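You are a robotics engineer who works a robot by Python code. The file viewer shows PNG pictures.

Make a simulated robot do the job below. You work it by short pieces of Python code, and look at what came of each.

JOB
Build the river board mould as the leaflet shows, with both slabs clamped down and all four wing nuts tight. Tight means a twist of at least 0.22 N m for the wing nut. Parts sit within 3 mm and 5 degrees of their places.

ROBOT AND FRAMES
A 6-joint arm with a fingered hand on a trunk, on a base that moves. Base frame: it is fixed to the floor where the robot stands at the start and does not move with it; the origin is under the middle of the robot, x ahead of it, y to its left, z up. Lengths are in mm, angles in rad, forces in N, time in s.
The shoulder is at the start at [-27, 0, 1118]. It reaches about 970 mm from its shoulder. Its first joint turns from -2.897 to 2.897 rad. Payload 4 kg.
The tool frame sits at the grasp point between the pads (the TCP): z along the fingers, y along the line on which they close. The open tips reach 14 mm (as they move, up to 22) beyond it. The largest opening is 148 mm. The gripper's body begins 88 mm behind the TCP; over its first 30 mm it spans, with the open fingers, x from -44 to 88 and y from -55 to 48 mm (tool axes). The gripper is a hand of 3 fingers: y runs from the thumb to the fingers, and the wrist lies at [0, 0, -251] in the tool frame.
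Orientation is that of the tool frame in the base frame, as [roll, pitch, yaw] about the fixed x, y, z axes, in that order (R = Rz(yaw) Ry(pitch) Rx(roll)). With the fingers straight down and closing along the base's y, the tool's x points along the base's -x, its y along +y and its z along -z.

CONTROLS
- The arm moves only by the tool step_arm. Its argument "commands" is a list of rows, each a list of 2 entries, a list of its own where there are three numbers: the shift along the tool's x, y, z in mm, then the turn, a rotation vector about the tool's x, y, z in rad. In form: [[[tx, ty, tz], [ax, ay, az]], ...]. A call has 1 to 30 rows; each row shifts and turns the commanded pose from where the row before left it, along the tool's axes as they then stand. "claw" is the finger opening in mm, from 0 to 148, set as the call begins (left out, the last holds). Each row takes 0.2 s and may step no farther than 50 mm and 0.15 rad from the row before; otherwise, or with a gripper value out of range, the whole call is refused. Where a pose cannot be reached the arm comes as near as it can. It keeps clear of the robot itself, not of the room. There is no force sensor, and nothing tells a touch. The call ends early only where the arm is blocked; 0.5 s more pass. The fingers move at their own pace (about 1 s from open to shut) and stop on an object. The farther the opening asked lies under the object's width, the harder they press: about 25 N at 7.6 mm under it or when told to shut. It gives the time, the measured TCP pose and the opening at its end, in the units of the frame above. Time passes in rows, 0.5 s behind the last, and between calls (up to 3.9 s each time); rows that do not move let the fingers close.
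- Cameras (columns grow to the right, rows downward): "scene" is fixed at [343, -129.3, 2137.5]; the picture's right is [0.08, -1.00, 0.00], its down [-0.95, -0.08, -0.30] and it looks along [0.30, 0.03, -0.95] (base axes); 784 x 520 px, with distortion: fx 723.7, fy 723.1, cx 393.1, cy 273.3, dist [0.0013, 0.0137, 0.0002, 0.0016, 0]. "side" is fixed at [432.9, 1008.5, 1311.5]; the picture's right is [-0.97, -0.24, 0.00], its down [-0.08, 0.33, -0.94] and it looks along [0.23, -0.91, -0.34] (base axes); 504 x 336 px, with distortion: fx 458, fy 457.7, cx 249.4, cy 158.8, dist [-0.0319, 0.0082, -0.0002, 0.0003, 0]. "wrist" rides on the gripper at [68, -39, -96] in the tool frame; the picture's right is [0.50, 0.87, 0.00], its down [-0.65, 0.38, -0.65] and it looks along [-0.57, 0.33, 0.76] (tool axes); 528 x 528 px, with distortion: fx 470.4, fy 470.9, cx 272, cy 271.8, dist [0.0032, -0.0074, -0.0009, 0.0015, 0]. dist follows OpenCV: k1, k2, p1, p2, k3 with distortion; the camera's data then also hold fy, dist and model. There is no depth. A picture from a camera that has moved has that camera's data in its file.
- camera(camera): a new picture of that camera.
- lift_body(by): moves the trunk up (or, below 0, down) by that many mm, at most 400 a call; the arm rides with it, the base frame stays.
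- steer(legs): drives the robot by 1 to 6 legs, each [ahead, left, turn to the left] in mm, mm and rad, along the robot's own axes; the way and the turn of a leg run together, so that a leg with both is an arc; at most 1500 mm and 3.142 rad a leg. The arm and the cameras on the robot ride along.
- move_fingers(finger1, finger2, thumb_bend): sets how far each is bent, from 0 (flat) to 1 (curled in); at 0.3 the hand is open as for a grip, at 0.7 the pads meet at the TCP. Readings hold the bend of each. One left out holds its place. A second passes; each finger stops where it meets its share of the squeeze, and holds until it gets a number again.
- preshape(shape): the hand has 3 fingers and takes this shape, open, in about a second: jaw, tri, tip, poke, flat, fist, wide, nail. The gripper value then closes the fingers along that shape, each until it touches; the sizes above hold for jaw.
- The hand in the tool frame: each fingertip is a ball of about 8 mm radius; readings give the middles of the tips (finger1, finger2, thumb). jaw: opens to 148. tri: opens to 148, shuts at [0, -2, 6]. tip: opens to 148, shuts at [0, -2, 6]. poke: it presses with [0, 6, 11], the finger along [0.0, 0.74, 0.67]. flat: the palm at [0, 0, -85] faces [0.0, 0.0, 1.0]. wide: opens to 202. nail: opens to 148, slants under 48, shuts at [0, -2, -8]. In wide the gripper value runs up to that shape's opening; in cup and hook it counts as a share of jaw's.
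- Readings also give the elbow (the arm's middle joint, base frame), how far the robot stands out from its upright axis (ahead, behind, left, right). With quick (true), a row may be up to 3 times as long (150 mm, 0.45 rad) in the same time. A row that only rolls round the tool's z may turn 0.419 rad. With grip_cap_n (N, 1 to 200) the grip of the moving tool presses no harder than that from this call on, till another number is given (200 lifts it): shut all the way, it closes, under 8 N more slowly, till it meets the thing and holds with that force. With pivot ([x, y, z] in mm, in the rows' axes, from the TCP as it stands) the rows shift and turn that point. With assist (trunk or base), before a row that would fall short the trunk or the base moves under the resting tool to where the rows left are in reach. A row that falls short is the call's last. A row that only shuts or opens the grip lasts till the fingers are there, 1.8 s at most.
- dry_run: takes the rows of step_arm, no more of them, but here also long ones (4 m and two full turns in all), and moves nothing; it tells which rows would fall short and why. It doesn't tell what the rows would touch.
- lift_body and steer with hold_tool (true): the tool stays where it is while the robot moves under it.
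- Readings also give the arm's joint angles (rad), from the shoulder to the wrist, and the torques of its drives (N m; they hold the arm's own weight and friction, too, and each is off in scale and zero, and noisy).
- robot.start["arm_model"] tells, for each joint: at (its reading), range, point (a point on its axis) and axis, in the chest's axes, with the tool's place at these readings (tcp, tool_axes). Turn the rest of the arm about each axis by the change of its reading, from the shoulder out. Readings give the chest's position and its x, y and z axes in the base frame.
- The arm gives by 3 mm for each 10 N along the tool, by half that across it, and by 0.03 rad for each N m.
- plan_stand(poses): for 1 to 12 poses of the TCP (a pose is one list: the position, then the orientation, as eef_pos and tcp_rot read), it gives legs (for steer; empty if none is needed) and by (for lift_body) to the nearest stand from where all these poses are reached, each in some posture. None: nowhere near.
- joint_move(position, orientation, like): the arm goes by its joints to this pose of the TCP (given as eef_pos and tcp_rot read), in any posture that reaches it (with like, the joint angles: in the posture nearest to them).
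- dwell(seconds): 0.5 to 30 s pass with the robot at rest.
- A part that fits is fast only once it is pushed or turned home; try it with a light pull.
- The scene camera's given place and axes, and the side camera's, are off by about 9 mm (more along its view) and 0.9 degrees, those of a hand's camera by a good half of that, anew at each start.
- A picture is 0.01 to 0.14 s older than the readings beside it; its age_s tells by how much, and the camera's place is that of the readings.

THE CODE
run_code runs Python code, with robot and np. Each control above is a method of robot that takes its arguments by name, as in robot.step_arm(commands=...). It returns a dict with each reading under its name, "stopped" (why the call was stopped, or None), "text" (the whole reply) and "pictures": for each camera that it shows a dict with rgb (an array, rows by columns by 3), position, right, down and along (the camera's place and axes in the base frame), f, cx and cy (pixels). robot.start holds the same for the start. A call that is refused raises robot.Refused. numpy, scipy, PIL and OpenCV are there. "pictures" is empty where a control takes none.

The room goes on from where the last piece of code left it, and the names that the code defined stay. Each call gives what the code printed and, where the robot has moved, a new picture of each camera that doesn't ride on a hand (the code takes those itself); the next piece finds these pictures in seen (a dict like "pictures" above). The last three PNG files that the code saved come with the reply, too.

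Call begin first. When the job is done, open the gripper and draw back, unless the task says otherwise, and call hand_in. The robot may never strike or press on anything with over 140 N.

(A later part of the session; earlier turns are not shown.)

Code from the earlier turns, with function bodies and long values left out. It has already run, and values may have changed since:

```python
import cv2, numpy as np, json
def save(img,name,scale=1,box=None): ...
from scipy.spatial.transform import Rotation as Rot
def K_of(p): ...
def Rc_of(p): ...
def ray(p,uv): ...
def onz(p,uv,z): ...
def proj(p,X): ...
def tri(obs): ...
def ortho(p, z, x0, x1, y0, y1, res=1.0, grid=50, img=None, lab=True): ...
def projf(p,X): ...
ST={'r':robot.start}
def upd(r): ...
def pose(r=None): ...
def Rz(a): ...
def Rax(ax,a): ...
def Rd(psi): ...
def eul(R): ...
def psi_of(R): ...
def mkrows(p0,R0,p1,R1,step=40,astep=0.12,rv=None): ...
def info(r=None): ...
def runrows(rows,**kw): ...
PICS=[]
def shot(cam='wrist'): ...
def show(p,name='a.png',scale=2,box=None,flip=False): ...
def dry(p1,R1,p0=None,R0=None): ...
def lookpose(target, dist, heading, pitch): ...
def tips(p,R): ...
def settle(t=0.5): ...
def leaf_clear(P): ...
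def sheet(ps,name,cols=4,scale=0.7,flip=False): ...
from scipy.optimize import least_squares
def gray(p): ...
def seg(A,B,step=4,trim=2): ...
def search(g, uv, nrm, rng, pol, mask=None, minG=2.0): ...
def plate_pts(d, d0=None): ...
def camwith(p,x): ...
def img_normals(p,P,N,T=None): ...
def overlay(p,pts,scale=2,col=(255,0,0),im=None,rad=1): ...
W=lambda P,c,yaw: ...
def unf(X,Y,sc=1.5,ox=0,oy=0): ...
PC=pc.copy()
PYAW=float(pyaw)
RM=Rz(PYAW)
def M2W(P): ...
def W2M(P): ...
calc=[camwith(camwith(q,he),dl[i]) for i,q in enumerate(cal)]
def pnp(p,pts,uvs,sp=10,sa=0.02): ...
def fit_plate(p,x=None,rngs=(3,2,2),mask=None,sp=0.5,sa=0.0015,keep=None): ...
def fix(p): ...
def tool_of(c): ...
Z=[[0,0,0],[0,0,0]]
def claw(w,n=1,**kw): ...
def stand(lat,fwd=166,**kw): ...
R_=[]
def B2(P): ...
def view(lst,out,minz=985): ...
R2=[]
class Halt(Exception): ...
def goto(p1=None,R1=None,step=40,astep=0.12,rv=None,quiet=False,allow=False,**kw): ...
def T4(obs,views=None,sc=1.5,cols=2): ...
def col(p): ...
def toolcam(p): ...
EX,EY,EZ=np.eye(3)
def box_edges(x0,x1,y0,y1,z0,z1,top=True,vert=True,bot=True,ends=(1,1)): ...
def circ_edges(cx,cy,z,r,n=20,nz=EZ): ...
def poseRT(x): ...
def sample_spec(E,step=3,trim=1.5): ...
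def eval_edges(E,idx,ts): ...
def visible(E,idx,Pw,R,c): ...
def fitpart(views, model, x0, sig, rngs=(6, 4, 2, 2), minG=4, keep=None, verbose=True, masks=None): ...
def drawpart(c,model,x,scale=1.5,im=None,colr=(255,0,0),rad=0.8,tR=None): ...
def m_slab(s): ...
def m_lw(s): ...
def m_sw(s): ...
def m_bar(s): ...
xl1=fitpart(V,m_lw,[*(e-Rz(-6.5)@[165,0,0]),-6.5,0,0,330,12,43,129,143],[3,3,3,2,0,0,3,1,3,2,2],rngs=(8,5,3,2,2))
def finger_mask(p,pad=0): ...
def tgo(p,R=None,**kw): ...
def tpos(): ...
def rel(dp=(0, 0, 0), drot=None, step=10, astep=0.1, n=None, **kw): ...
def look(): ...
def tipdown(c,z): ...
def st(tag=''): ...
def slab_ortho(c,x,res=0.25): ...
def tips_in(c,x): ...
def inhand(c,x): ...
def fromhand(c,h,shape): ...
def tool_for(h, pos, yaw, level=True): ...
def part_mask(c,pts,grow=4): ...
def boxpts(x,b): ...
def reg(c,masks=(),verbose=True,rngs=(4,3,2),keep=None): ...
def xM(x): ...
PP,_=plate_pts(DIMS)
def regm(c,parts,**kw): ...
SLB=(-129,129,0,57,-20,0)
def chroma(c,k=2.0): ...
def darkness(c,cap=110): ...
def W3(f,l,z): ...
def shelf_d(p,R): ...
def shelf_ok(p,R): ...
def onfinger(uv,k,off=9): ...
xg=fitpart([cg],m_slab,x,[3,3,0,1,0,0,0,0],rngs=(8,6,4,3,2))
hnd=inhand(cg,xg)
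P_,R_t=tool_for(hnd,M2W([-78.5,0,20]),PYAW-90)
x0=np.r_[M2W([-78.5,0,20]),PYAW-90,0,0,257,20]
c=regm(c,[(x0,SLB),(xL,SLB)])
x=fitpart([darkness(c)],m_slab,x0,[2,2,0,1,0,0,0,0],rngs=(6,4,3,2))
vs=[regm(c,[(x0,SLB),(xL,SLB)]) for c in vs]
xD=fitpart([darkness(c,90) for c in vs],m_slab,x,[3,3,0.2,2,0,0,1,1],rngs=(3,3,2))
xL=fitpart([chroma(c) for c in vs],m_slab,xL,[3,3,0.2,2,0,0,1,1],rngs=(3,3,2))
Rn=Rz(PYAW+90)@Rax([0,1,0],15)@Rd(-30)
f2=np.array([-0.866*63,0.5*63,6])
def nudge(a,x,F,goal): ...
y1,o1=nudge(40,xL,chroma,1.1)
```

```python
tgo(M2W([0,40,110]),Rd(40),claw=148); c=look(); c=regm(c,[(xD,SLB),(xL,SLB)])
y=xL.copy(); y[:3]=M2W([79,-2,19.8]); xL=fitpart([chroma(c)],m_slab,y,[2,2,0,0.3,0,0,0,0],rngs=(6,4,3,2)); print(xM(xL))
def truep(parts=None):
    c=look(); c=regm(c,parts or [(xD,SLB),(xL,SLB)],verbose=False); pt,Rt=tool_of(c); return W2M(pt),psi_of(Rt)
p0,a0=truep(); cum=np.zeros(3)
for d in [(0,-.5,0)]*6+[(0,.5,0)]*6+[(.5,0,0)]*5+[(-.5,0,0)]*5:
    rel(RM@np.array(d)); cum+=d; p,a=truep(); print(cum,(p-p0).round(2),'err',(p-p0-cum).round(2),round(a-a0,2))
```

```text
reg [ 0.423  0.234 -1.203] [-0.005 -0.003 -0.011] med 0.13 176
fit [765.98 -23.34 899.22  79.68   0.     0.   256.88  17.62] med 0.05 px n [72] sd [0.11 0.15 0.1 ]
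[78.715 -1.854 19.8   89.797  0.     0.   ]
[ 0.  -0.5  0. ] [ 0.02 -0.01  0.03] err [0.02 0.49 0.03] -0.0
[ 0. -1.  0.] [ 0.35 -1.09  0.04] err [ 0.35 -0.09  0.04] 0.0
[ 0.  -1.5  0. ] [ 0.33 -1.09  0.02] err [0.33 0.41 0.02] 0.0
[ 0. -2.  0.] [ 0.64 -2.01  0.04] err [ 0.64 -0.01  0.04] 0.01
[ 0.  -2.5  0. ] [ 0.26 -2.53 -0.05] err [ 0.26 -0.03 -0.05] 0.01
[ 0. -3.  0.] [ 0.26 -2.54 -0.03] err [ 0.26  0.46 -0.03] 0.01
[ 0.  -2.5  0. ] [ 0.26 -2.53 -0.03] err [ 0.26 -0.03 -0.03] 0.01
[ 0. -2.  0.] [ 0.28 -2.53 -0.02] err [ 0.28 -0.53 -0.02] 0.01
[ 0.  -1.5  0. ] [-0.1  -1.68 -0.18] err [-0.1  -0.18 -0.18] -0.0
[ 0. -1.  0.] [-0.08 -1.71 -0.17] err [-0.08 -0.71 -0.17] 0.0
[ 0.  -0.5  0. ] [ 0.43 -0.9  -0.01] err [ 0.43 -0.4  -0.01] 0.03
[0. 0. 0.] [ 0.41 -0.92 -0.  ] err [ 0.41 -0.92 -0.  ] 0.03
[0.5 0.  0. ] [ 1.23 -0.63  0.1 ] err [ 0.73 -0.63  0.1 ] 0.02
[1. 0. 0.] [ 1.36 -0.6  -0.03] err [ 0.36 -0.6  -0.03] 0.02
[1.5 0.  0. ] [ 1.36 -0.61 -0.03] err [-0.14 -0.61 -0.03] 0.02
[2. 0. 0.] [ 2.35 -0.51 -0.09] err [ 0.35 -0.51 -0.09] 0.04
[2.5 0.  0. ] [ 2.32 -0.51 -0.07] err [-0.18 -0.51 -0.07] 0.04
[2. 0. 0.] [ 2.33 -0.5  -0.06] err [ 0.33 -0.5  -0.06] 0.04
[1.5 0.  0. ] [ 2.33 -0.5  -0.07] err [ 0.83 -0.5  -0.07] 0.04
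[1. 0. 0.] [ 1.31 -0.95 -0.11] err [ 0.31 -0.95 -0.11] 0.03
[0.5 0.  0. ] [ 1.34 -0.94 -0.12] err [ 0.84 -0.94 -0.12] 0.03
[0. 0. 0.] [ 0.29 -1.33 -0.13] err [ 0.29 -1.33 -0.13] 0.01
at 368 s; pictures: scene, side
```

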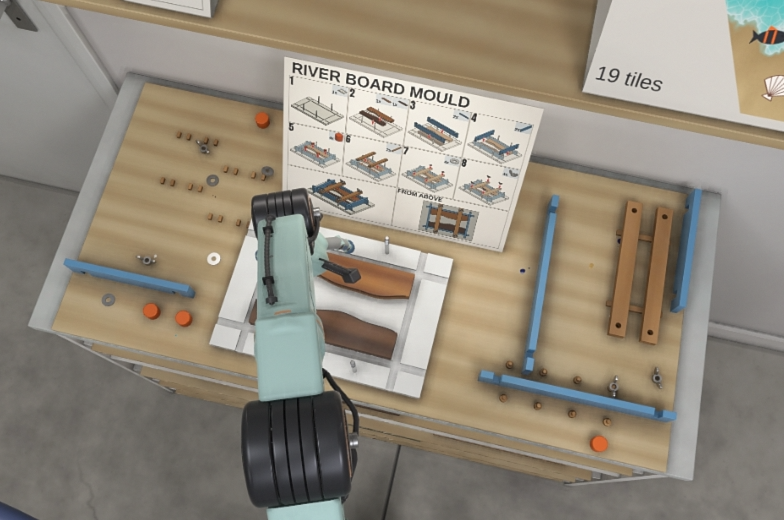

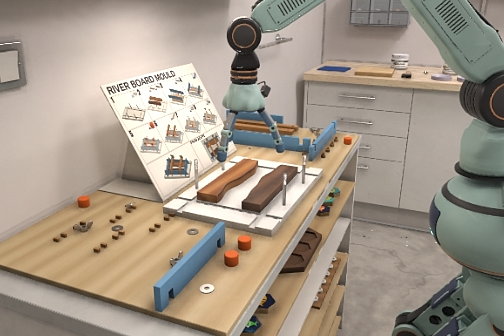

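```python
L=PICS[-23:]
for a,b in zip(L[:-1],L[1:]):
    ga=gray(a).astype(np.float32)[60:330,60:460];gb=gray(b).astype(np.float32)[60:330,60:460]
    wm=np.eye(2,3,dtype=np.float32);cv2.findTransformECC(ga,gb,wm,cv2.MOTION_TRANSLATION)
    print(wm[:,2].round(2),((b['tp']-a['tp'])@RM).round(1),((b['position']-a['position'])@RM).round(1),(np.array(b['r']['joint angles'])-a['r']['joint angles']).round(3))
```

```text
[ 0.03 -0.04] [0. 0. 0.] [0. 0. 0.] [0. 0. 0. 0. 0. 0. 0.]
[0.8  1.16] [ 0.5 -0.7  0. ] [ 0.1 -2.3 -2.1] [ 0.003  0.     0.     0.     0.     0.    -0.002]
[-0.06  0.03] [0. 0. 0.] [0. 0. 0.] [0. 0. 0. 0. 0. 0. 0.]
[0.8  1.13] [ 0.  -1.3 -0.2] [ 1.4 -0.1  0.6] [ 0.002  0.     0.     0.     0.    -0.001 -0.002]
[-0.65  1.01] [-1.8  0.2  0.2] [-0.4 -0.6 -0.2] [ 0.    -0.002  0.     0.004  0.     0.    -0.001]
[ 0.01 -0.01] [-0.1 -0.   0. ] [0. 0. 0.] [0. 0. 0. 0. 0. 0. 0.]
[-0.01 -0.02] [0. 0. 0.] [0.  0.  0.1] [0. 0. 0. 0. 0. 0. 0.]
[ 0.06 -0.02] [0.1 0.  0. ] [0. 0. 0.] [0. 0. 0. 0. 0. 0. 0.]
[-0.9  -1.07] [0.5 1.3 0.7] [-0.9  0.6  0.1] [-0.002  0.     0.    -0.002  0.     0.     0.001]
[0.04 0.02] [ 0.1 -0.1  0. ] [0. 0. 0.] [0.    0.    0.    0.002 0.    0.    0.   ]
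[ 0.58 -1.01] [ 0.8  0.1 -1.2] [0.7 1.  0.2] [ 0.     0.002  0.    -0.004  0.     0.001  0.002]
[-0.01  0.  ] [-0.1 -0.   0. ] [ 0.  -0.1  0. ] [0. 0. 0. 0. 0. 0. 0.]
[ 1.51 -0.63] [ 0.5 -0.1  0.8] [0.5 0.6 0.2] [ 0.     0.002  0.    -0.005  0.     0.002  0.   ]
[0.2  0.09] [-0.1 -0.   0. ] [-0.1 -0.1  0. ] [0.    0.    0.    0.002 0.    0.    0.   ]
[0.01 0.01] [0. 0. 0.] [0.1 0.  0. ] [0. 0. 0. 0. 0. 0. 0.]
[ 1.82 -0.49] [ 1.   0.7 -0.4] [ 0.6 -0.3 -0.8] [ 0.     0.003  0.    -0.005  0.     0.002 -0.002]
[-0.07 -0.03] [0. 0. 0.] [-0.1 -0.   0. ] [0. 0. 0. 0. 0. 0. 0.]
[ 0.05 -0.04] [0. 0. 0.] [0. 0. 0.] [0.    0.    0.    0.    0.    0.    0.002]
[-0.    0.01] [0. 0. 0.] [0. 0. 0.] [ 0.     0.     0.     0.     0.     0.    -0.002]
[-1.86  0.56] [-0.5 -0.9 -1.1] [ 0.3 -0.2  0.5] [ 0.    -0.003  0.     0.005  0.    -0.002  0.002]
[ 0.04 -0.03] [0. 0. 0.] [0. 0. 0.] [0. 0. 0. 0. 0. 0. 0.]
[-1.87  0.52] [-1.5 -0.5 -0.1] [-1.9 -0.4 -0.6] [-0.001 -0.002  0.     0.003  0.    -0.003  0.   ]
at 368 s; pictures: none, as the robot has not moved
```

```python
def fine(dp,drot=None,out=(0,0,3)):
    out=np.array(out,float); p0,R0=pose()
    R1=R0 if drot is None else Rot.from_rotvec(np.radians(drot)).as_matrix()@R0
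    rows=mkrows(p0,R0,p0+out+dp,R1,10,0.1)+[Z]+mkrows(p0+out+dp,R1,p0+dp,R1,10,0.1)
    return runrows(rows)
p0,a0=truep(); cum=np.zeros(3)
for d in [(0,0,0),(0,0,0),(0,.3,0),(0,.3,0),(0,-.3,0),(0,-.3,0),(.3,0,0),(.3,0,0),(-.3,0,0),(-.3,0,0)]:
    fine(RM@np.array(d)); cum+=d; p,a=truep(); print(cum,(p-p0).round(2),'err',(p-p0-cum).round(2),round(a-a0,2))
```

```text
[0. 0. 0.] [-0.27  0.41 -0.45] err [-0.27  0.41 -0.45] -0.0
[0. 0. 0.] [-0.38  0.44 -0.35] err [-0.38  0.44 -0.35] 0.0
[0.  0.3 0. ] [ 0.14  1.84 -0.29] err [ 0.14  1.54 -0.29] 0.04
[0.  0.6 0. ] [-0.01  1.78 -0.13] err [-0.01  1.18 -0.13] 0.04
[0.  0.3 0. ] [-0.1   1.78  0.03] err [-0.1   1.48  0.03] 0.04
[0. 0. 0.] [-0.23  1.92 -0.39] err [-0.23  1.92 -0.39] 0.04
[0.3 0.  0. ] [-0.04  0.95 -0.23] err [-0.34  0.95 -0.23] 0.01
[0.6 0.  0. ] [ 0.84  1.28 -0.23] err [ 0.24  1.28 -0.23] -0.01
[0.3 0.  0. ] [-0.26  0.78 -0.19] err [-0.56  0.78 -0.19] 0.02
[0. 0. 0.] [-0.41  0.73 -0.03] err [-0.41  0.73 -0.03] 0.02
at 382 s; pictures: scene, side
```

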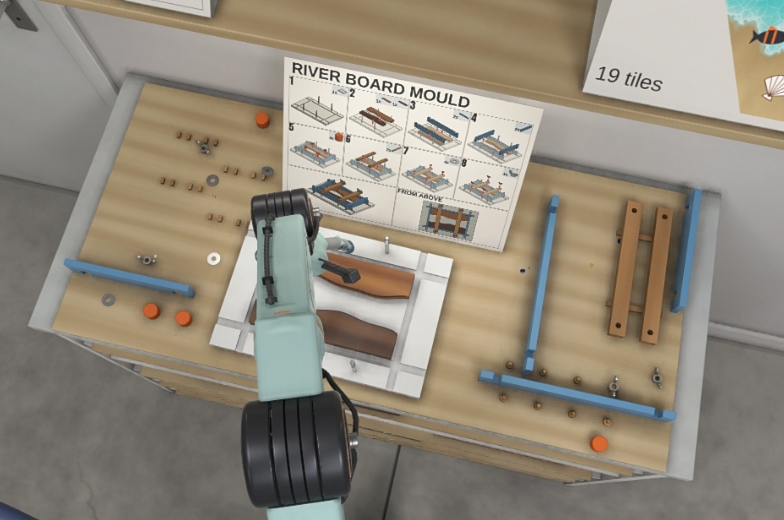

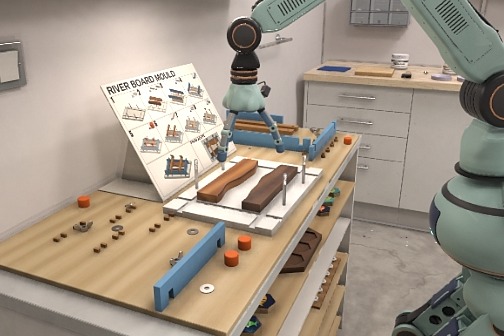

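```python
for out in ([3,3,0],):
    fine(np.zeros(3),out=RM@out); p0,a0=truep(); cum=np.zeros(3)
    for d in [(0,0,0),(0,0,0),(0,.3,0),(0,.3,0),(0,.3,0),(0,-.3,0),(0,-.3,0),(0,-.3,0),(.3,0,0),(.3,0,0),(-.3,0,0),(-.3,0,0)]:
        fine(RM@np.array(d),out=RM@out); cum+=d; p,a=truep(); print(cum,(p-p0).round(2),'err',(p-p0-cum).round(2),round(a-a0,2))
```

```text
[0. 0. 0.] [ 0.05 -0.37  0.11] err [ 0.05 -0.37  0.11] -0.02
[0. 0. 0.] [-0.15  0.02  0.22] err [-0.15  0.02  0.22] -0.02
[0.  0.3 0. ] [0.03 0.55 0.56] err [0.03 0.25 0.56] -0.01
[0.  0.6 0. ] [0.1  0.88 0.55] err [0.1  0.28 0.55] -0.01
[0.  0.9 0. ] [0.04 0.91 0.51] err [0.04 0.01 0.51] -0.01
[0.  0.6 0. ] [0.34 0.83 0.11] err [0.34 0.23 0.11] -0.01
[0.  0.3 0. ] [0.46 0.43 0.22] err [0.46 0.13 0.22] -0.01
[ 0. -0.  0.] [-0.24  0.83  0.23] err [-0.24  0.83  0.23] -0.01
[ 0.3 -0.   0. ] [0.19 0.41 0.6 ] err [-0.11  0.41  0.6 ] -0.0
[ 0.6 -0.   0. ] [0.34 0.59 0.72] err [-0.26  0.59  0.72] -0.01
[ 0.3 -0.   0. ] [ 0.45  0.67 -0.22] err [ 0.15  0.67 -0.22] 0.01
[ 0. -0.  0.] [ 0.07  0.08 -0.2 ] err [ 0.07  0.08 -0.2 ] 0.01
at 401 s; pictures: scene, side
```

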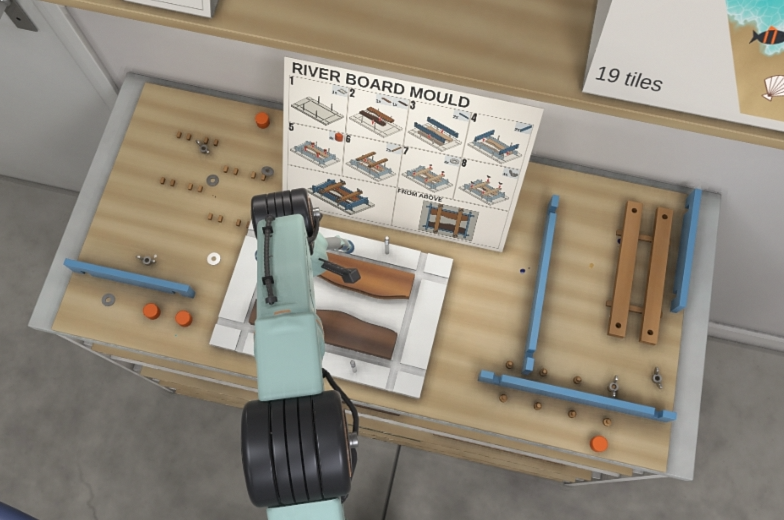

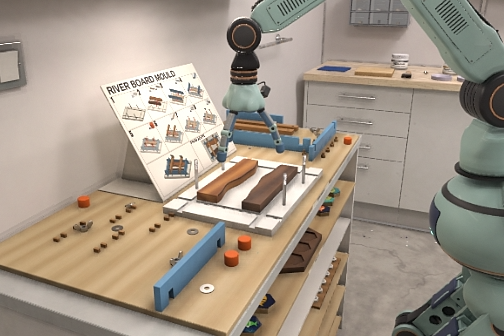

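```python
FU=np.array([[0.866,0.5,0],[-0.866,0.5,0],[0,-1,0]])
def hand_pts(w,nail=False):
    r=w/2+8;out=[]
    if nail: ch=[(r,-8,9),(r+20,-18,10),(r+37,-46,11),(37,-91,11)]
    else: ch=[(r,6,9),(np.interp(r,[11,28,48,82],[26,40,56,80]),-16,10.5),(np.interp(r,[11,28,48,82],[44.5,53,63,72]),-44,11),(37,-91,11)]
    for u in FU:
        for A,B in zip(ch[:-1],ch[1:]):
            for s_ in np.linspace(0,1,8):
                q=np.array(A)*(1-s_)+np.array(B)*s_; out.append([*(u*q[0]+EZ*q[1]),q[2]])
    return np.array(out)
def rod_clear(p,R,w,nail=False,skip=None):
    H=hand_pts(w,nail);P=W2M(p+H[:,:3]@R.T);best=1e9
    for a in(-112,112):
        for b in(-70,70):
            if skip==(a,b): continue
            d=np.sqrt((P[:,0]-a)**2+(P[:,1]-b)**2+np.maximum(0,P[:,2]-75.5)**2)-H[:,3]-4; best=min(best,d.min())
    return best
def nudge(a,side,x,F,goal=0.0):
    Rn=Rz(PYAW+90*side)@Rax([0,1,0],12)@Rd(-30); f2=np.array([-71,41,6.])
    end=side*xM(x)[1]+128.5
    p=M2W([a,side*(end+12),11.5])-Rn@f2; print('rod clearance',rod_clear(p,Rn,148),rod_clear(p-RM@[0,side*7,0],Rn,148))
    tgo(p+[0,0,100],Rn); tgo(p+[0,0,25],Rn,step=20); tgo(p,Rn,step=8)
    y=x.copy();y[2]=PC[2]+19.8;y[6]=257;out=[]
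    for i in range(10):
        c=look(); c=regm(c,[(xD,SLB),(xL,SLB)],verbose=False)
        y=fitpart([F(c)],m_slab,y,[5,5,0,0.3,0,0,0,0],rngs=(9,4,2),verbose=False)
        pt,Rt=tool_of(c);tp=W2M(pt+Rt@f2);b=side*xM(y)[1]
        print(i,'tip',tp,'gap %.1f'%(side*tp[1]-b-128.5),'slab',xM(y)[:4]);out.append(drawpart(c,m_slab,y))
        if b<goal+0.45: break
        d=max(0.5,side*tp[1]-(128.5+8.2+goal+0.4)) if i==0 else 0.5
        fine(RM@[0,-side*d,0],out=RM@[0,side*4,0])
    rel(RM@[0,side*4,0]); rel((0,0,100),step=20); return y,out
xD,o1=nudge(-50,1,xD,lambda c:darkness(c,90))
sheet([o1[0],o1[-1]],'a.png',2,1,True)
```

```text
rod clearance 18.060611614996162 24.33337134290786
0 tip [-50.242 142.484  10.77 ] gap 12.5 slab [-79.081   1.46   19.8   -90.177]
1 tip [-50.086 137.499  11.442] gap 8.0 slab [-78.876   0.965  19.8   -90.323]
2 tip [-49.946 136.71   11.5  ] gap 7.8 slab [-78.836   0.426  19.8   -90.396]
at 410 s; pictures: scene, side, a.png
```

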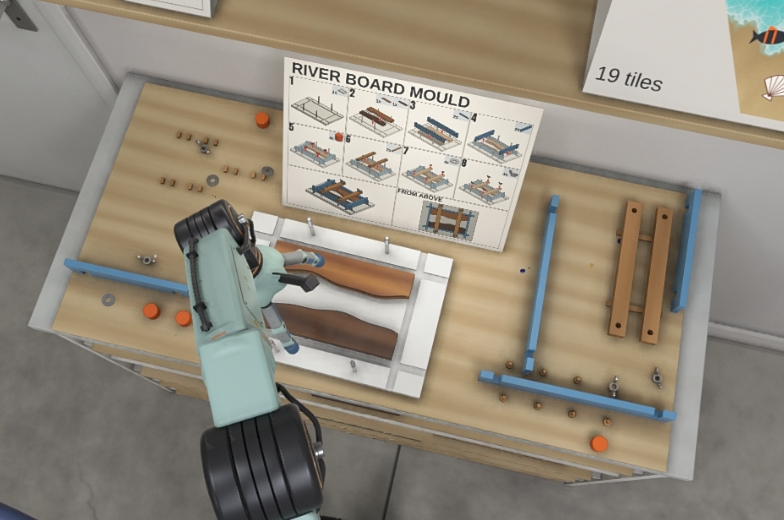

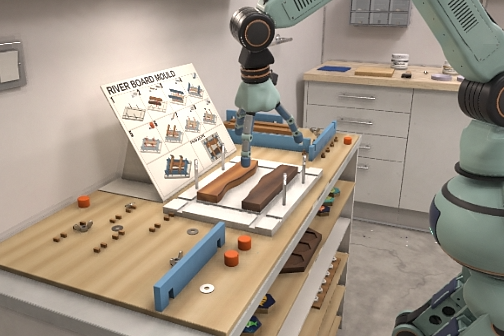

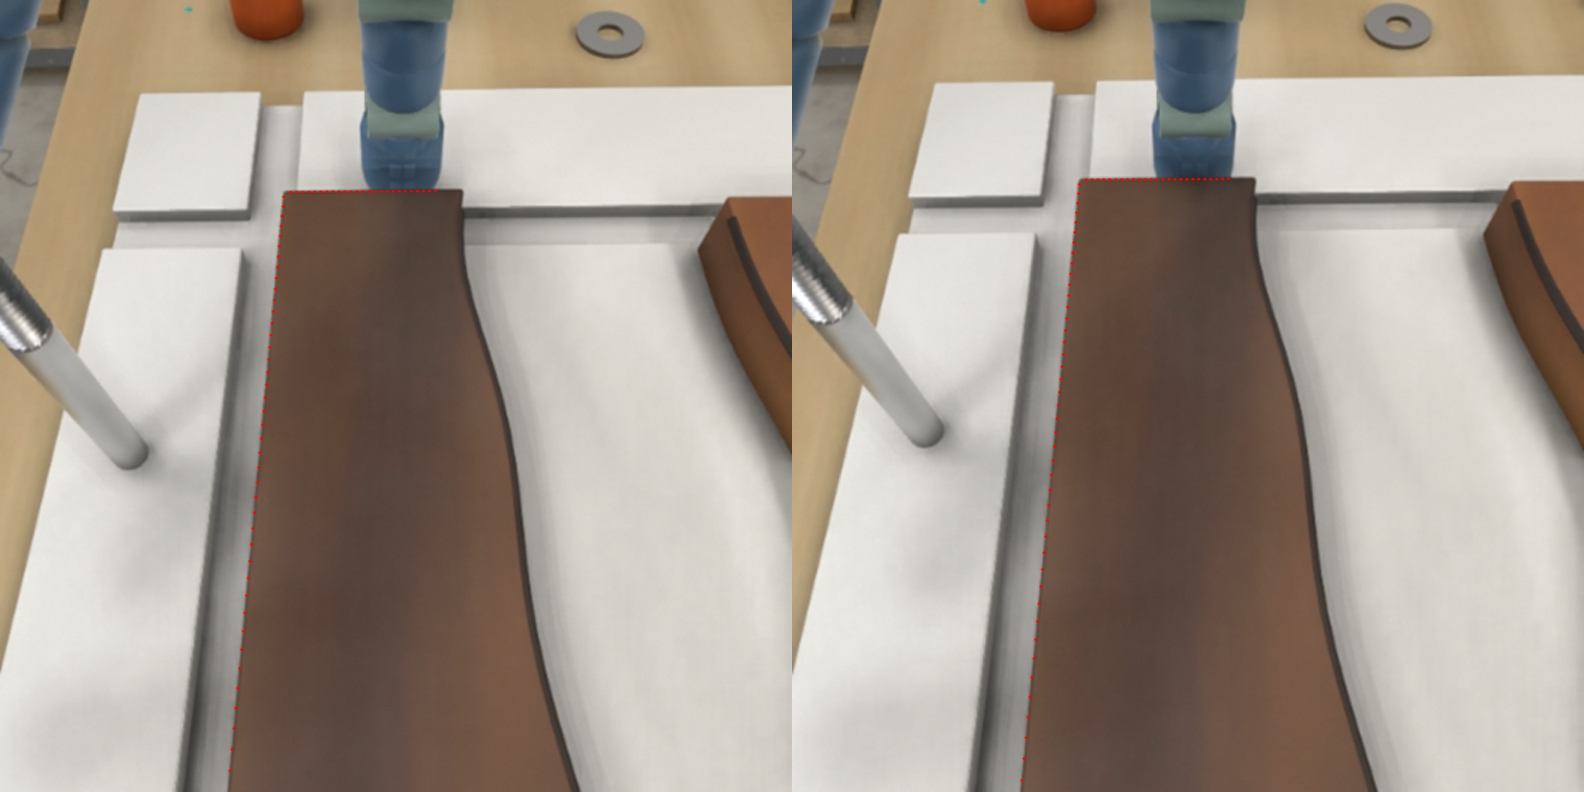

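```python
tgo(M2W([0,0,135]),Rd(-40))
xL,o2=nudge(56,-1,xL,chroma)
def measure_slabs():
    global xL,xD
    vs=[]; view([(M2W([0,0,0]),300,PYAW-180,62)],vs); tgo(M2W([0,0,140]),Rd(-130)); view([(M2W([0,0,0]),310,PYAW,62)],vs)
    vs=[regm(c,[(xD,SLB),(xL,SLB)],verbose=False) for c in vs]
    xD=fitpart([darkness(c,90) for c in vs],m_slab,xD,[3,3,0,2,0,0,0,0],rngs=(3,3,2),verbose=False); print('dark',xM(xD))
    xL=fitpart([chroma(c) for c in vs],m_slab,xL,[3,3,0,2,0,0,0,0],rngs=(3,3,2),verbose=False); print('light',xM(xL))
    return vs
vs=measure_slabs()
sheet([drawpart(c,m_slab,xD,1.5,drawpart(c,m_slab,xL)) for c in vs],'a.png',2,1,True)
```

```text
rod clearance 17.77680348734407 23.620341486570716
0 tip [  56.661 -141.665   11.737] gap 11.7 slab [78.821 -1.473 19.8   89.776]
1 tip [  56.899 -136.527   11.746] gap 7.4 slab [78.922 -0.659 19.8   89.824]
2 tip [  56.895 -136.502   11.753] gap 7.4 slab [78.939 -0.629 19.8   89.824]
3 tip [  56.203 -135.843   11.724] gap 7.0 slab [78.91  -0.379 19.8   89.798]
dark [-78.465   1.002  19.8   -90.244   0.      0.   ]
light [78.917 -0.663 19.8   89.775  0.     0.   ]
at 437 s; pictures: scene, side, a.png
```

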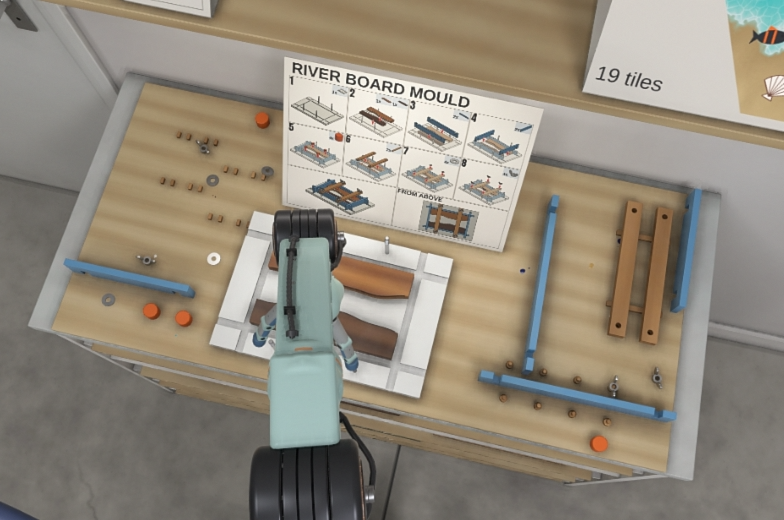

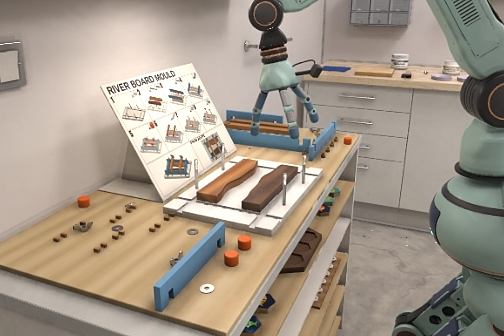

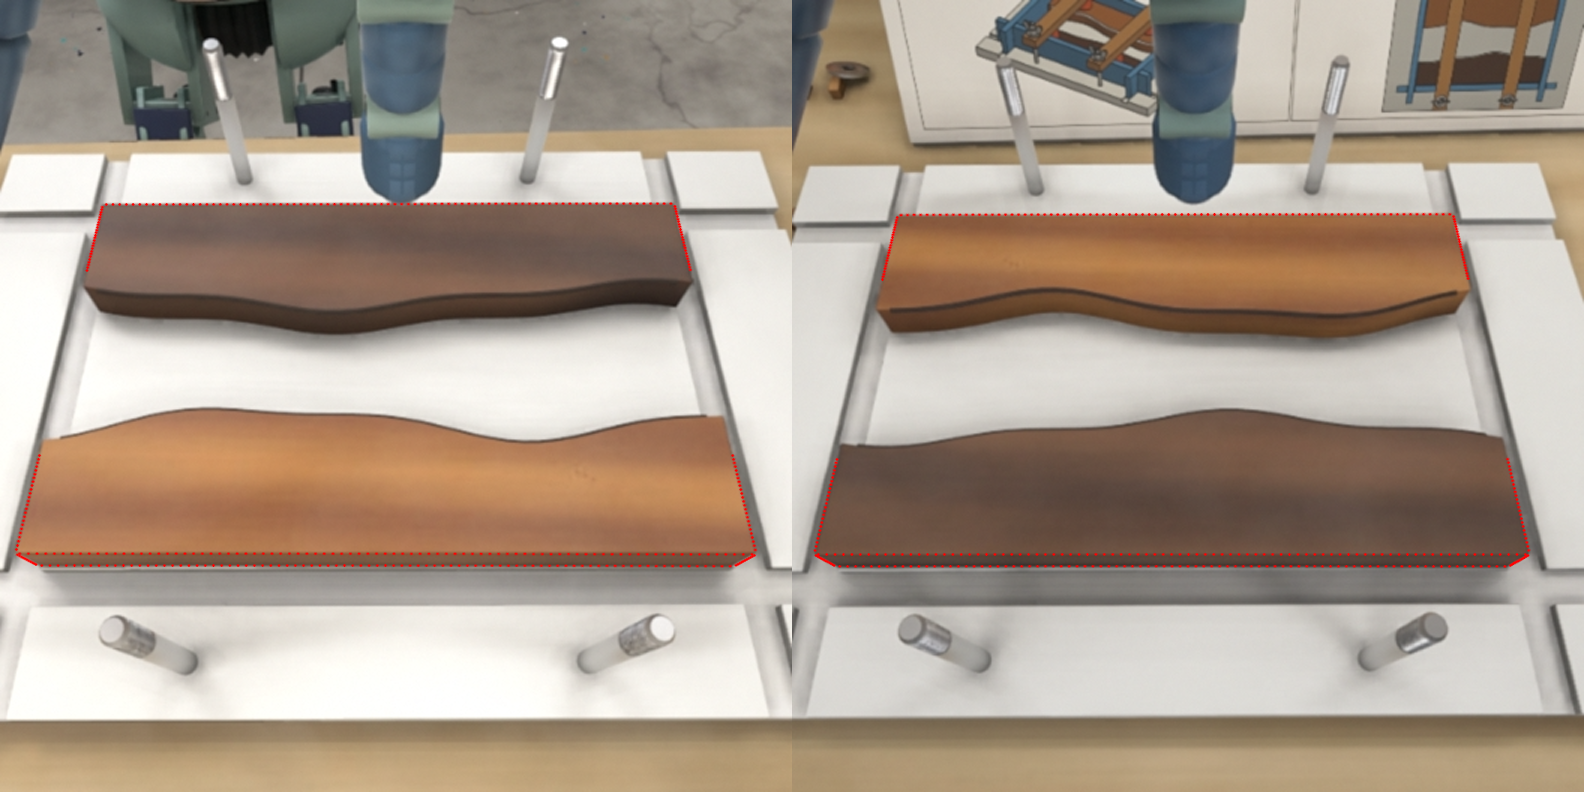

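```python
def m_groove(s):
    d=s[0]; return [((92.75,-120,-d),(92.75,120,-d),-EX,-EX),((-92.75,-120,-d),(-92.75,120,-d),EX,EX),((-70,142.75,-d),(70,142.75,-d),-EY,-EY),((-70,-142.75,-d),(70,-142.75,-d),EY,EY),((130,-180,-s[1]),(130,180,-s[1]),EX,EX),((-130,-180,-s[1]),(-130,180,-s[1]),-EX,-EX)]
fitpart([calc[i] for i in(0,2,6,9)],m_groove,[*PC,PYAW,0,0,4.5,16],[0]*6+[2,2],rngs=(2,2))
stand(-150,205)
tgo(W3(680,-250,1020),Rd(-50))
V=[]; view([(W3(610,-340,890),330,-50,55),(W3(760,-280,890),290,-100,55),(W3(610,-340,890),300,-150,60)],V,minz=960)
a=onz(R_[1],unf(833,65,1,528),908.5);b=onz(R_[1],unf(774,520,1,528),908.5);yaw=np.degrees(np.arctan2(*(b-a)[1::-1]))
xl2=fitpart(V+R_[1:],m_lw,[*(a+Rz(yaw)@[164.5,0,0]),yaw,0,0,329,11.6,45,129,143],[3,3,3,2,0,0,3,1,3,2,2],rngs=(6,4,3,2,2))
xl1=fitpart(V+R2+R_,m_lw,[*xl1[:6],329,11.6,45,129,143],[3,3,3,2,0,0,3,1,3,2,2],rngs=(4,3,2,2))
sheet([drawpart(c,m_lw,xl2,1.5,drawpart(c,m_lw,xl1)) for c in V],'a.png',2,1,True)
```

```text
fit [688.81  -7.69 879.42 -10.12   0.     0.     4.79  15.59] med 0.10 px n [248, 90, 162, 148] sd [0.06 0.17]
stand: fwd 204 lat -148 head -0.138
fit [ 549.67 -435.02  907.25   81.72    0.      0.    330.35   11.7    44.36  129.07  142.67] med 0.22 px n [409, 283, 396, 185, 340] sd [0.03 0.12 0.06 0.01 0.32 0.06 0.12 0.21 0.23]
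fit [ 748.1  -374.96  907.31   -7.68    0.      0.    329.71   11.64   44.5   129.02  143.25] med 0.49 px n [229, 322, 138, 267, 286, 257, 317, 327, 171, 121] sd [0.09 0.03 0.07 0.02 0.21 0.06 0.13 0.15 0.19]
at 448 s; pictures: scene, side, a.png
```

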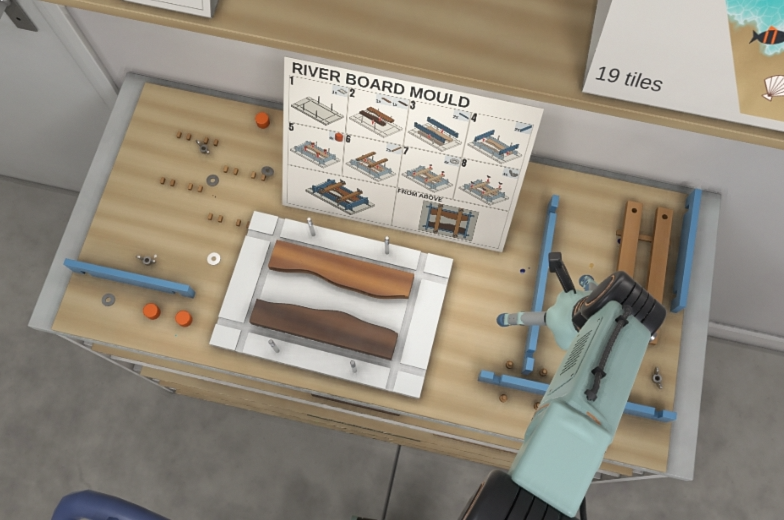

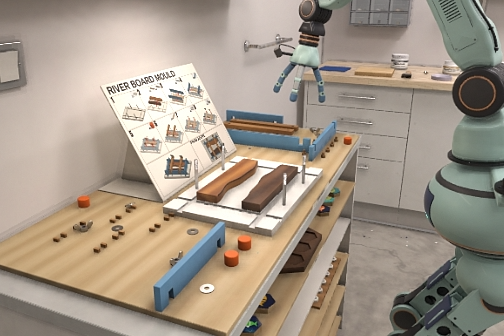

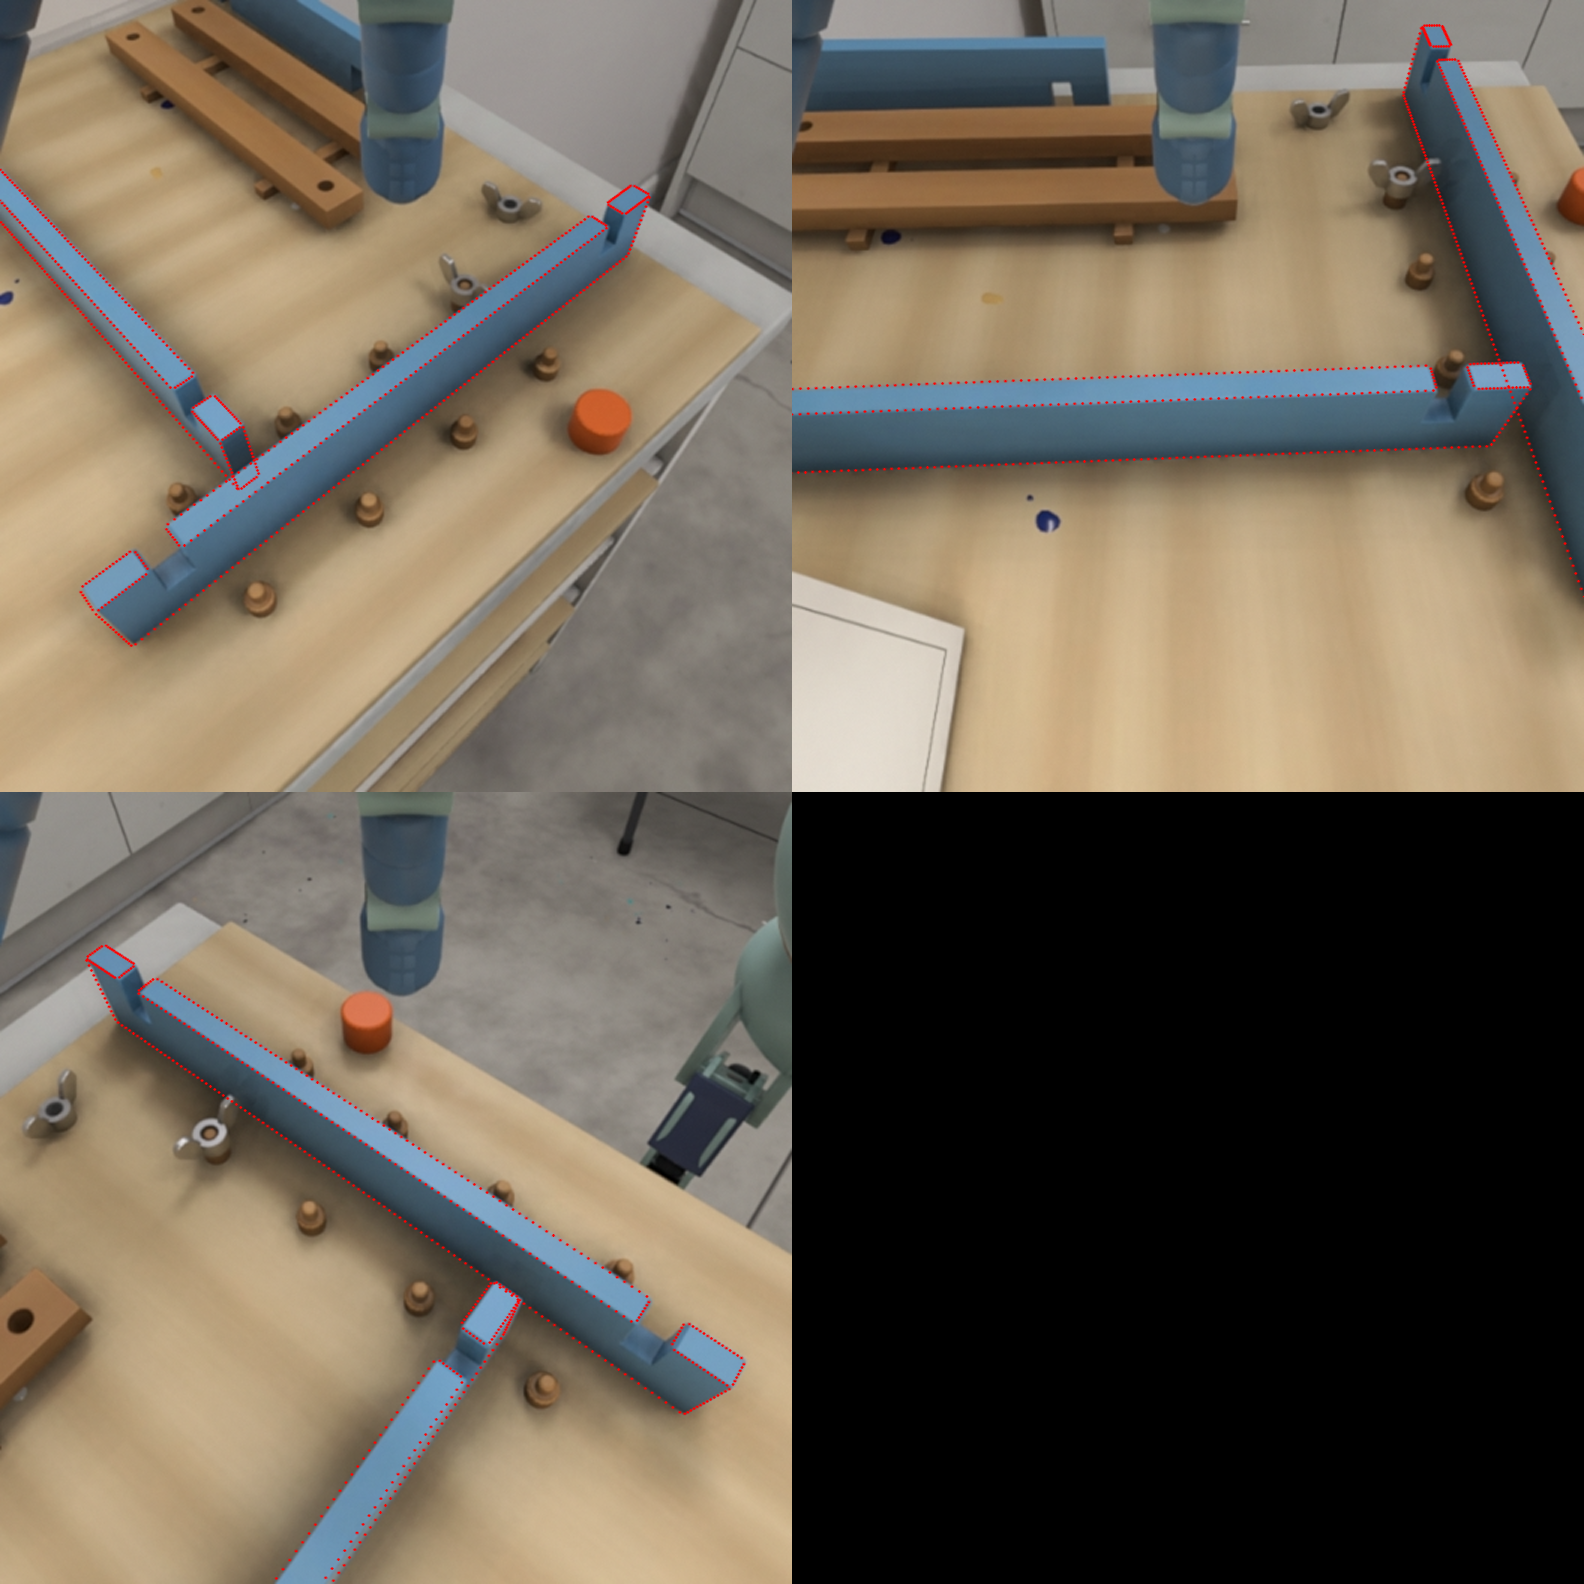

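```python
LW=[330,11.7,44.6,129,143]; SW=[229.6,11.7,44.6,79,93]
def hover_wall(x,m,psi,yoff=5,w=46):
    t,R=poseRT(x); Rt=Rd(psi); G=t+Rt@[0,yoff,0]
    tgo(G+[0,0,60],Rt,claw=w); tgo(G+[0,0,22],Rt,step=12); c=look()
    y=fitpart([c],m,x,[3,3,0.7,1,0,0]+[0]*(len(x)-6),rngs=(8,4,3,2)); h=inhand(c,y); print('in hand',h[0],Rot.from_matrix(h[1]).as_euler('ZYX',degrees=True))
    return c,y,h
xl1[6:]=LW;xl2[6:]=LW
tgo([740,-370,990],Rd(-80))
c,x,h=hover_wall(xl1,m_lw,-7.68)
save(drawpart(c,m_lw,x)[::-1,::-1],'a.png')
```

```text
fit [ 753.27 -374.26  903.94   -7.67    0.      0.    330.     11.7    44.6   129.    143.  ] med 0.37 px n [253] sd [1.45 0.08 0.69 0.03]
in hand [-5.644 -4.169 25.731] [ 179.726   -0.095 -179.843]
at 455 s; pictures: scene, side, a.png
```

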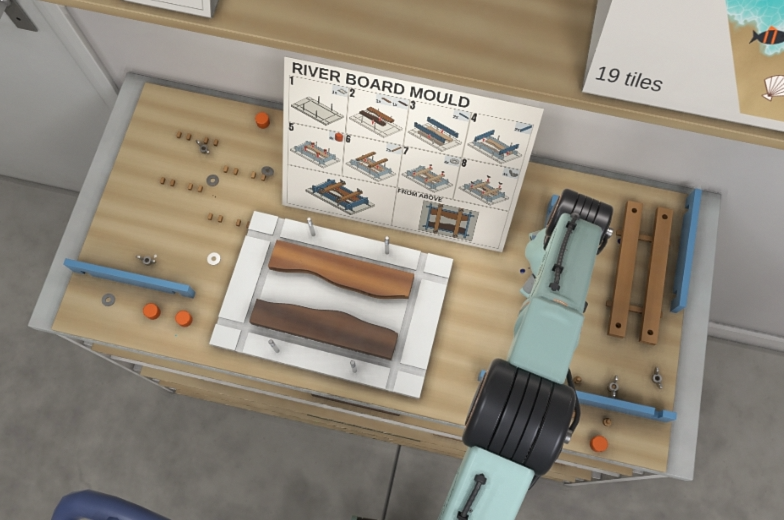

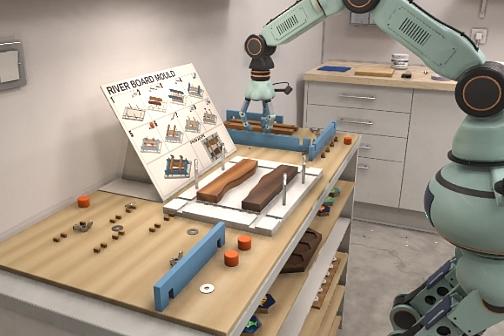

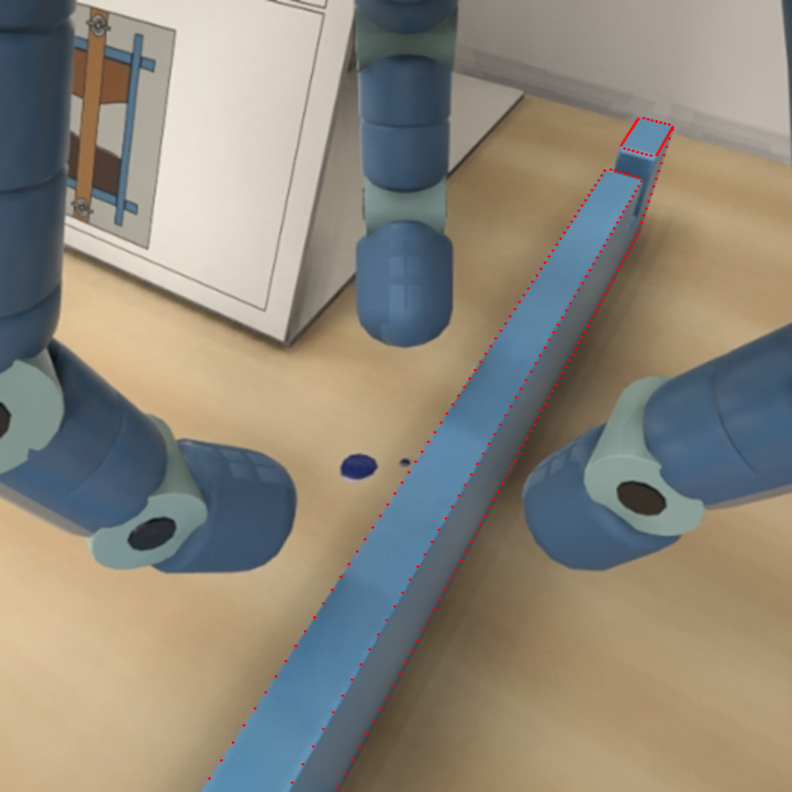

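```python
def fitpart(views,model,x0,sig,rngs=(6,4,2,2),minG=4,keep=None,verbose=True,masks=None,spx=1.5,start=None):
    x0=np.array(x0,float);sig=np.array(sig,float);fr=sig>0;x=x0.copy() if start is None else np.array(start,float)
    idx,ts=sample_spec(model(x[6:]))
    masks=masks or [finger_mask(c) for c in views]
    for rng in rngs:
        E=model(x[6:]);P,T=eval_edges(E,idx,ts);t,R=poseRT(x);Pw=P@R.T+t;Tw=T@R.T;M=[]
        for c,mk in zip(views,masks):
            uv=projf(c,Pw);tg=projf(c,Pw+Tw*0.3)-uv;n=np.stack([-tg[:,1],tg[:,0]],1);n/=np.linalg.norm(n,axis=1)[:,None]+1e-9
            m,ok,b=search(col(c),uv,n,rng,0,mk,minG);ok&=visible(E,idx,Pw,R,c)
            if keep is not None: ok&=keep(P,Pw,c)
            M.append((m,n,ok))
        fs=max(0.7,rng/3)
        def res(y):
            z=x.copy();z[fr]=y;P,_=eval_edges(model(z[6:]),idx,ts);t,R=poseRT(z);Pw=P@R.T+t
            return np.concatenate([((projf(c,Pw[ok])-m[ok])*n[ok]).sum(1) for c,(m,n,ok) in zip(views,M)])
        def f(y):
            r=res(y); return np.r_[np.sign(r)*fs*np.sqrt(np.log1p((r/fs)**2))/spx,(y-x0[fr])/sig[fr]]
        o=least_squares(f,x[fr],max_nfev=25);x[fr]=o.x
    J=o.jac;sd=np.sqrt(np.diag(np.linalg.inv(J.T@J)));r=res(o.x)
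    ST['fit']=(np.median(np.abs(r)) if len(r) else 9,len(r))
    if verbose: print('fit',x.round(2),'med %.2f px'%ST['fit'][0],'n',[int(m[2].sum()) for m in M],'sd',sd.round(2))
    return x
xl1[2]=907.9
x=fitpart([c],m_lw,xl1,[3,3,0,1,0,0,0,1,1,0,0],rngs=(8,4,3,2)); h=inhand(c,x); print(h[0])
Rt=pose()[1]
rel(Rt@(h[0]-[0,-5,-3]),step=6); st()
for w in(26,18,10): claw(w,2,grip_cap_n=20); st(w)
cg=look(); st(); xg=fitpart([cg],m_lw,x,[1,3,0.3,1,0,1,0,0.5,0.5,0,0],rngs=(8,4,3,2)); hnd=inhand(cg,xg); print(hnd[0])
save(drawpart(cg,m_lw,xg,2)[::-1,::-1],'a.png')
```

```text
fit [ 746.06 -374.31  907.9    -7.66    0.      0.    330.     11.44   42.12  129.    143.  ] med 0.18 px n [248] sd [0.35 0.07 0.04 0.09 0.65]
[ 1.488 -5.228 21.758]
 p [ 747.616 -370.252  904.842] w 46.1 tips [[26.5, 15.2, 6.3], [-25.8, 14.7, 5.8], [-0.2, -30.9, 5.4]] tq [0.83, -24.03, 0.27, -5.5, 0.01, -0.03, 0.08]
26 p [ 747.616 -370.152  905.042] w 26.5 tips [[18.3, 9.7, 6.1], [-18.3, 10.6, 5.3], [-0.4, -21.0, 5.6]] tq [0.97, -23.95, 0.22, -5.51, -0.02, 0.06, 0.1]
18 p [ 747.616 -370.152  904.742] w 18.4 tips [[7.5, 6.8, 1.6], [-6.9, 7.5, 1.9], [-0.5, -16.8, 4.0]] tq [1.16, -24.6, 0.3, -6.07, -0.06, 0.07, 0.09]
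10 p [ 747.716 -370.252  904.542] w 17.6 tips [[6.7, 7.1, 1.9], [-6.5, 7.0, 2.7], [-0.2, -15.9, 4.9]] tq [1.0, -25.0, 0.42, -5.83, 0.05, 0.1, 0.06]
 p [ 747.616 -370.252  904.742] w 16.3 tips [[6.7, 7.1, 1.9], [-6.5, 7.0, 2.7], [-0.1, -15.3, 4.5]] tq [1.36, -24.53, 0.1, -6.1, 0.05, 0.01, 0.16]
fit [ 747.14 -375.3   908.09   -8.05    0.      2.88  330.     11.49   41.91  129.    143.  ] med 0.23 px n [193] sd [0.62 0.08 0.26 0.04 0.18 0.09 0.49]
[-0.364 -4.75  -3.711]
at 461 s; pictures: scene, side, a.png
```

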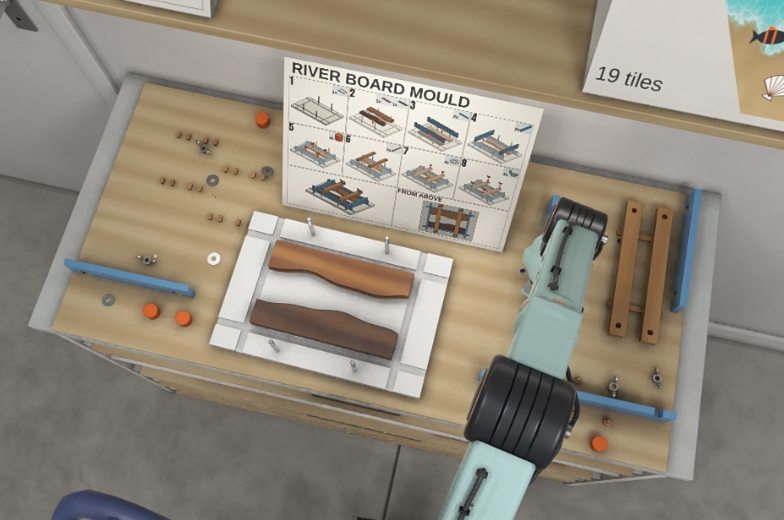

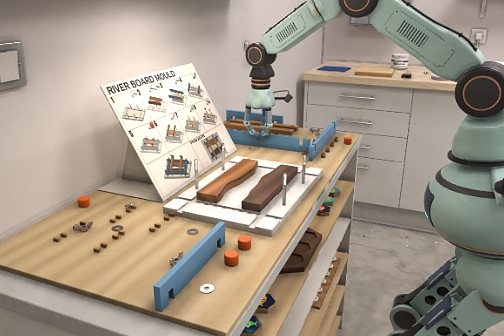

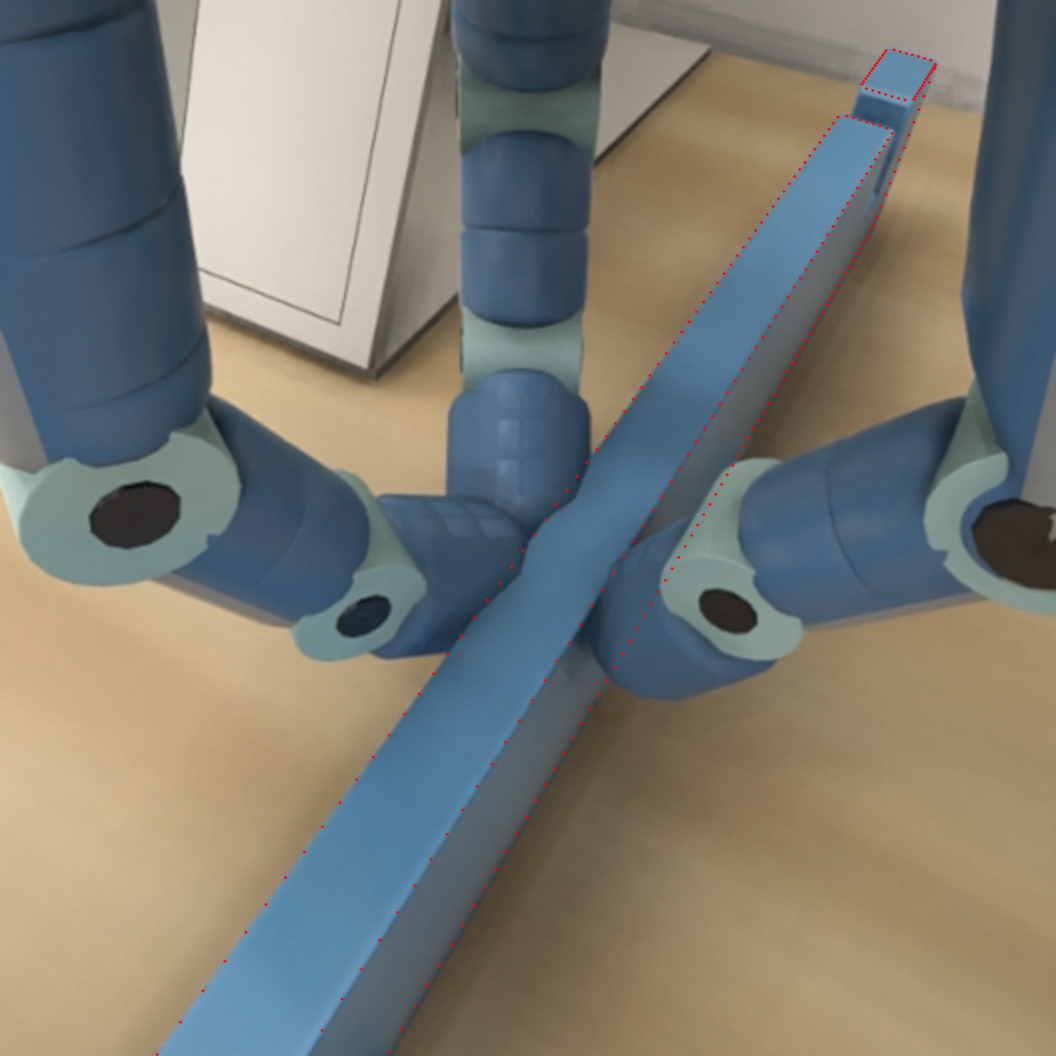

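```python
def held_fit(c,m,h,shape,sig=(1,2,1,1.5,1,3),rngs=(10,6,3,2),extra=(),verbose=True,keep=None):
    x0=fromhand(c,h,shape); s_=np.r_[sig,np.zeros(len(shape))]
    # priors are in the base frame; x/y mixed, so use the looser one for both
    s_[:2]=max(sig[:2])
    x=fitpart([c,*extra],m,x0,s_,rngs=rngs,verbose=False,keep=keep); h2=inhand(c,x)
    if verbose: print('hand',h2[0].round(2),'ypr',x[3:6].round(2),'pos',x[:3].round(1),'fit %.2f %d'%ST['fit'],'tips',c['r']['fingertips'])
    return x,h2
LWc=[330,11.5,44.0,129,143]
rel((0,0,4),step=2); ims=[]
for i in range(3):
    settle(1.0); c=fix(shot()); x,hnd=held_fit(c,m_lw,hnd,LWc); ims.append(drawpart(c,m_lw,x))
sheet([ims[0],ims[-1]],'a.png',2,1,True)
```

```text
hand [-0.86 -4.83 -3.89] ypr [-8.2   0.2   3.01] pos [ 748.3 -374.9  911.7] fit 0.18 196 tips [[6.7, 7.1, 1.9], [-6.5, 7.0, 2.7], [-0.1, -15.3, 4.5]]
hand [-1.14 -4.85 -3.93] ypr [-8.17  0.27  3.02] pos [ 748.6 -375.   911.7] fit 0.18 198 tips [[6.7, 7.1, 1.9], [-6.5, 7.0, 2.7], [-0.1, -15.3, 4.5]]
hand [-1.26 -4.86 -3.95] ypr [-8.16  0.3   3.03] pos [ 748.7 -375.   911.7] fit 0.17 197 tips [[6.7, 7.1, 1.9], [-6.5, 7.0, 2.7], [-0.1, -15.3, 4.5]]
at 464 s; pictures: scene, side, a.png
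```

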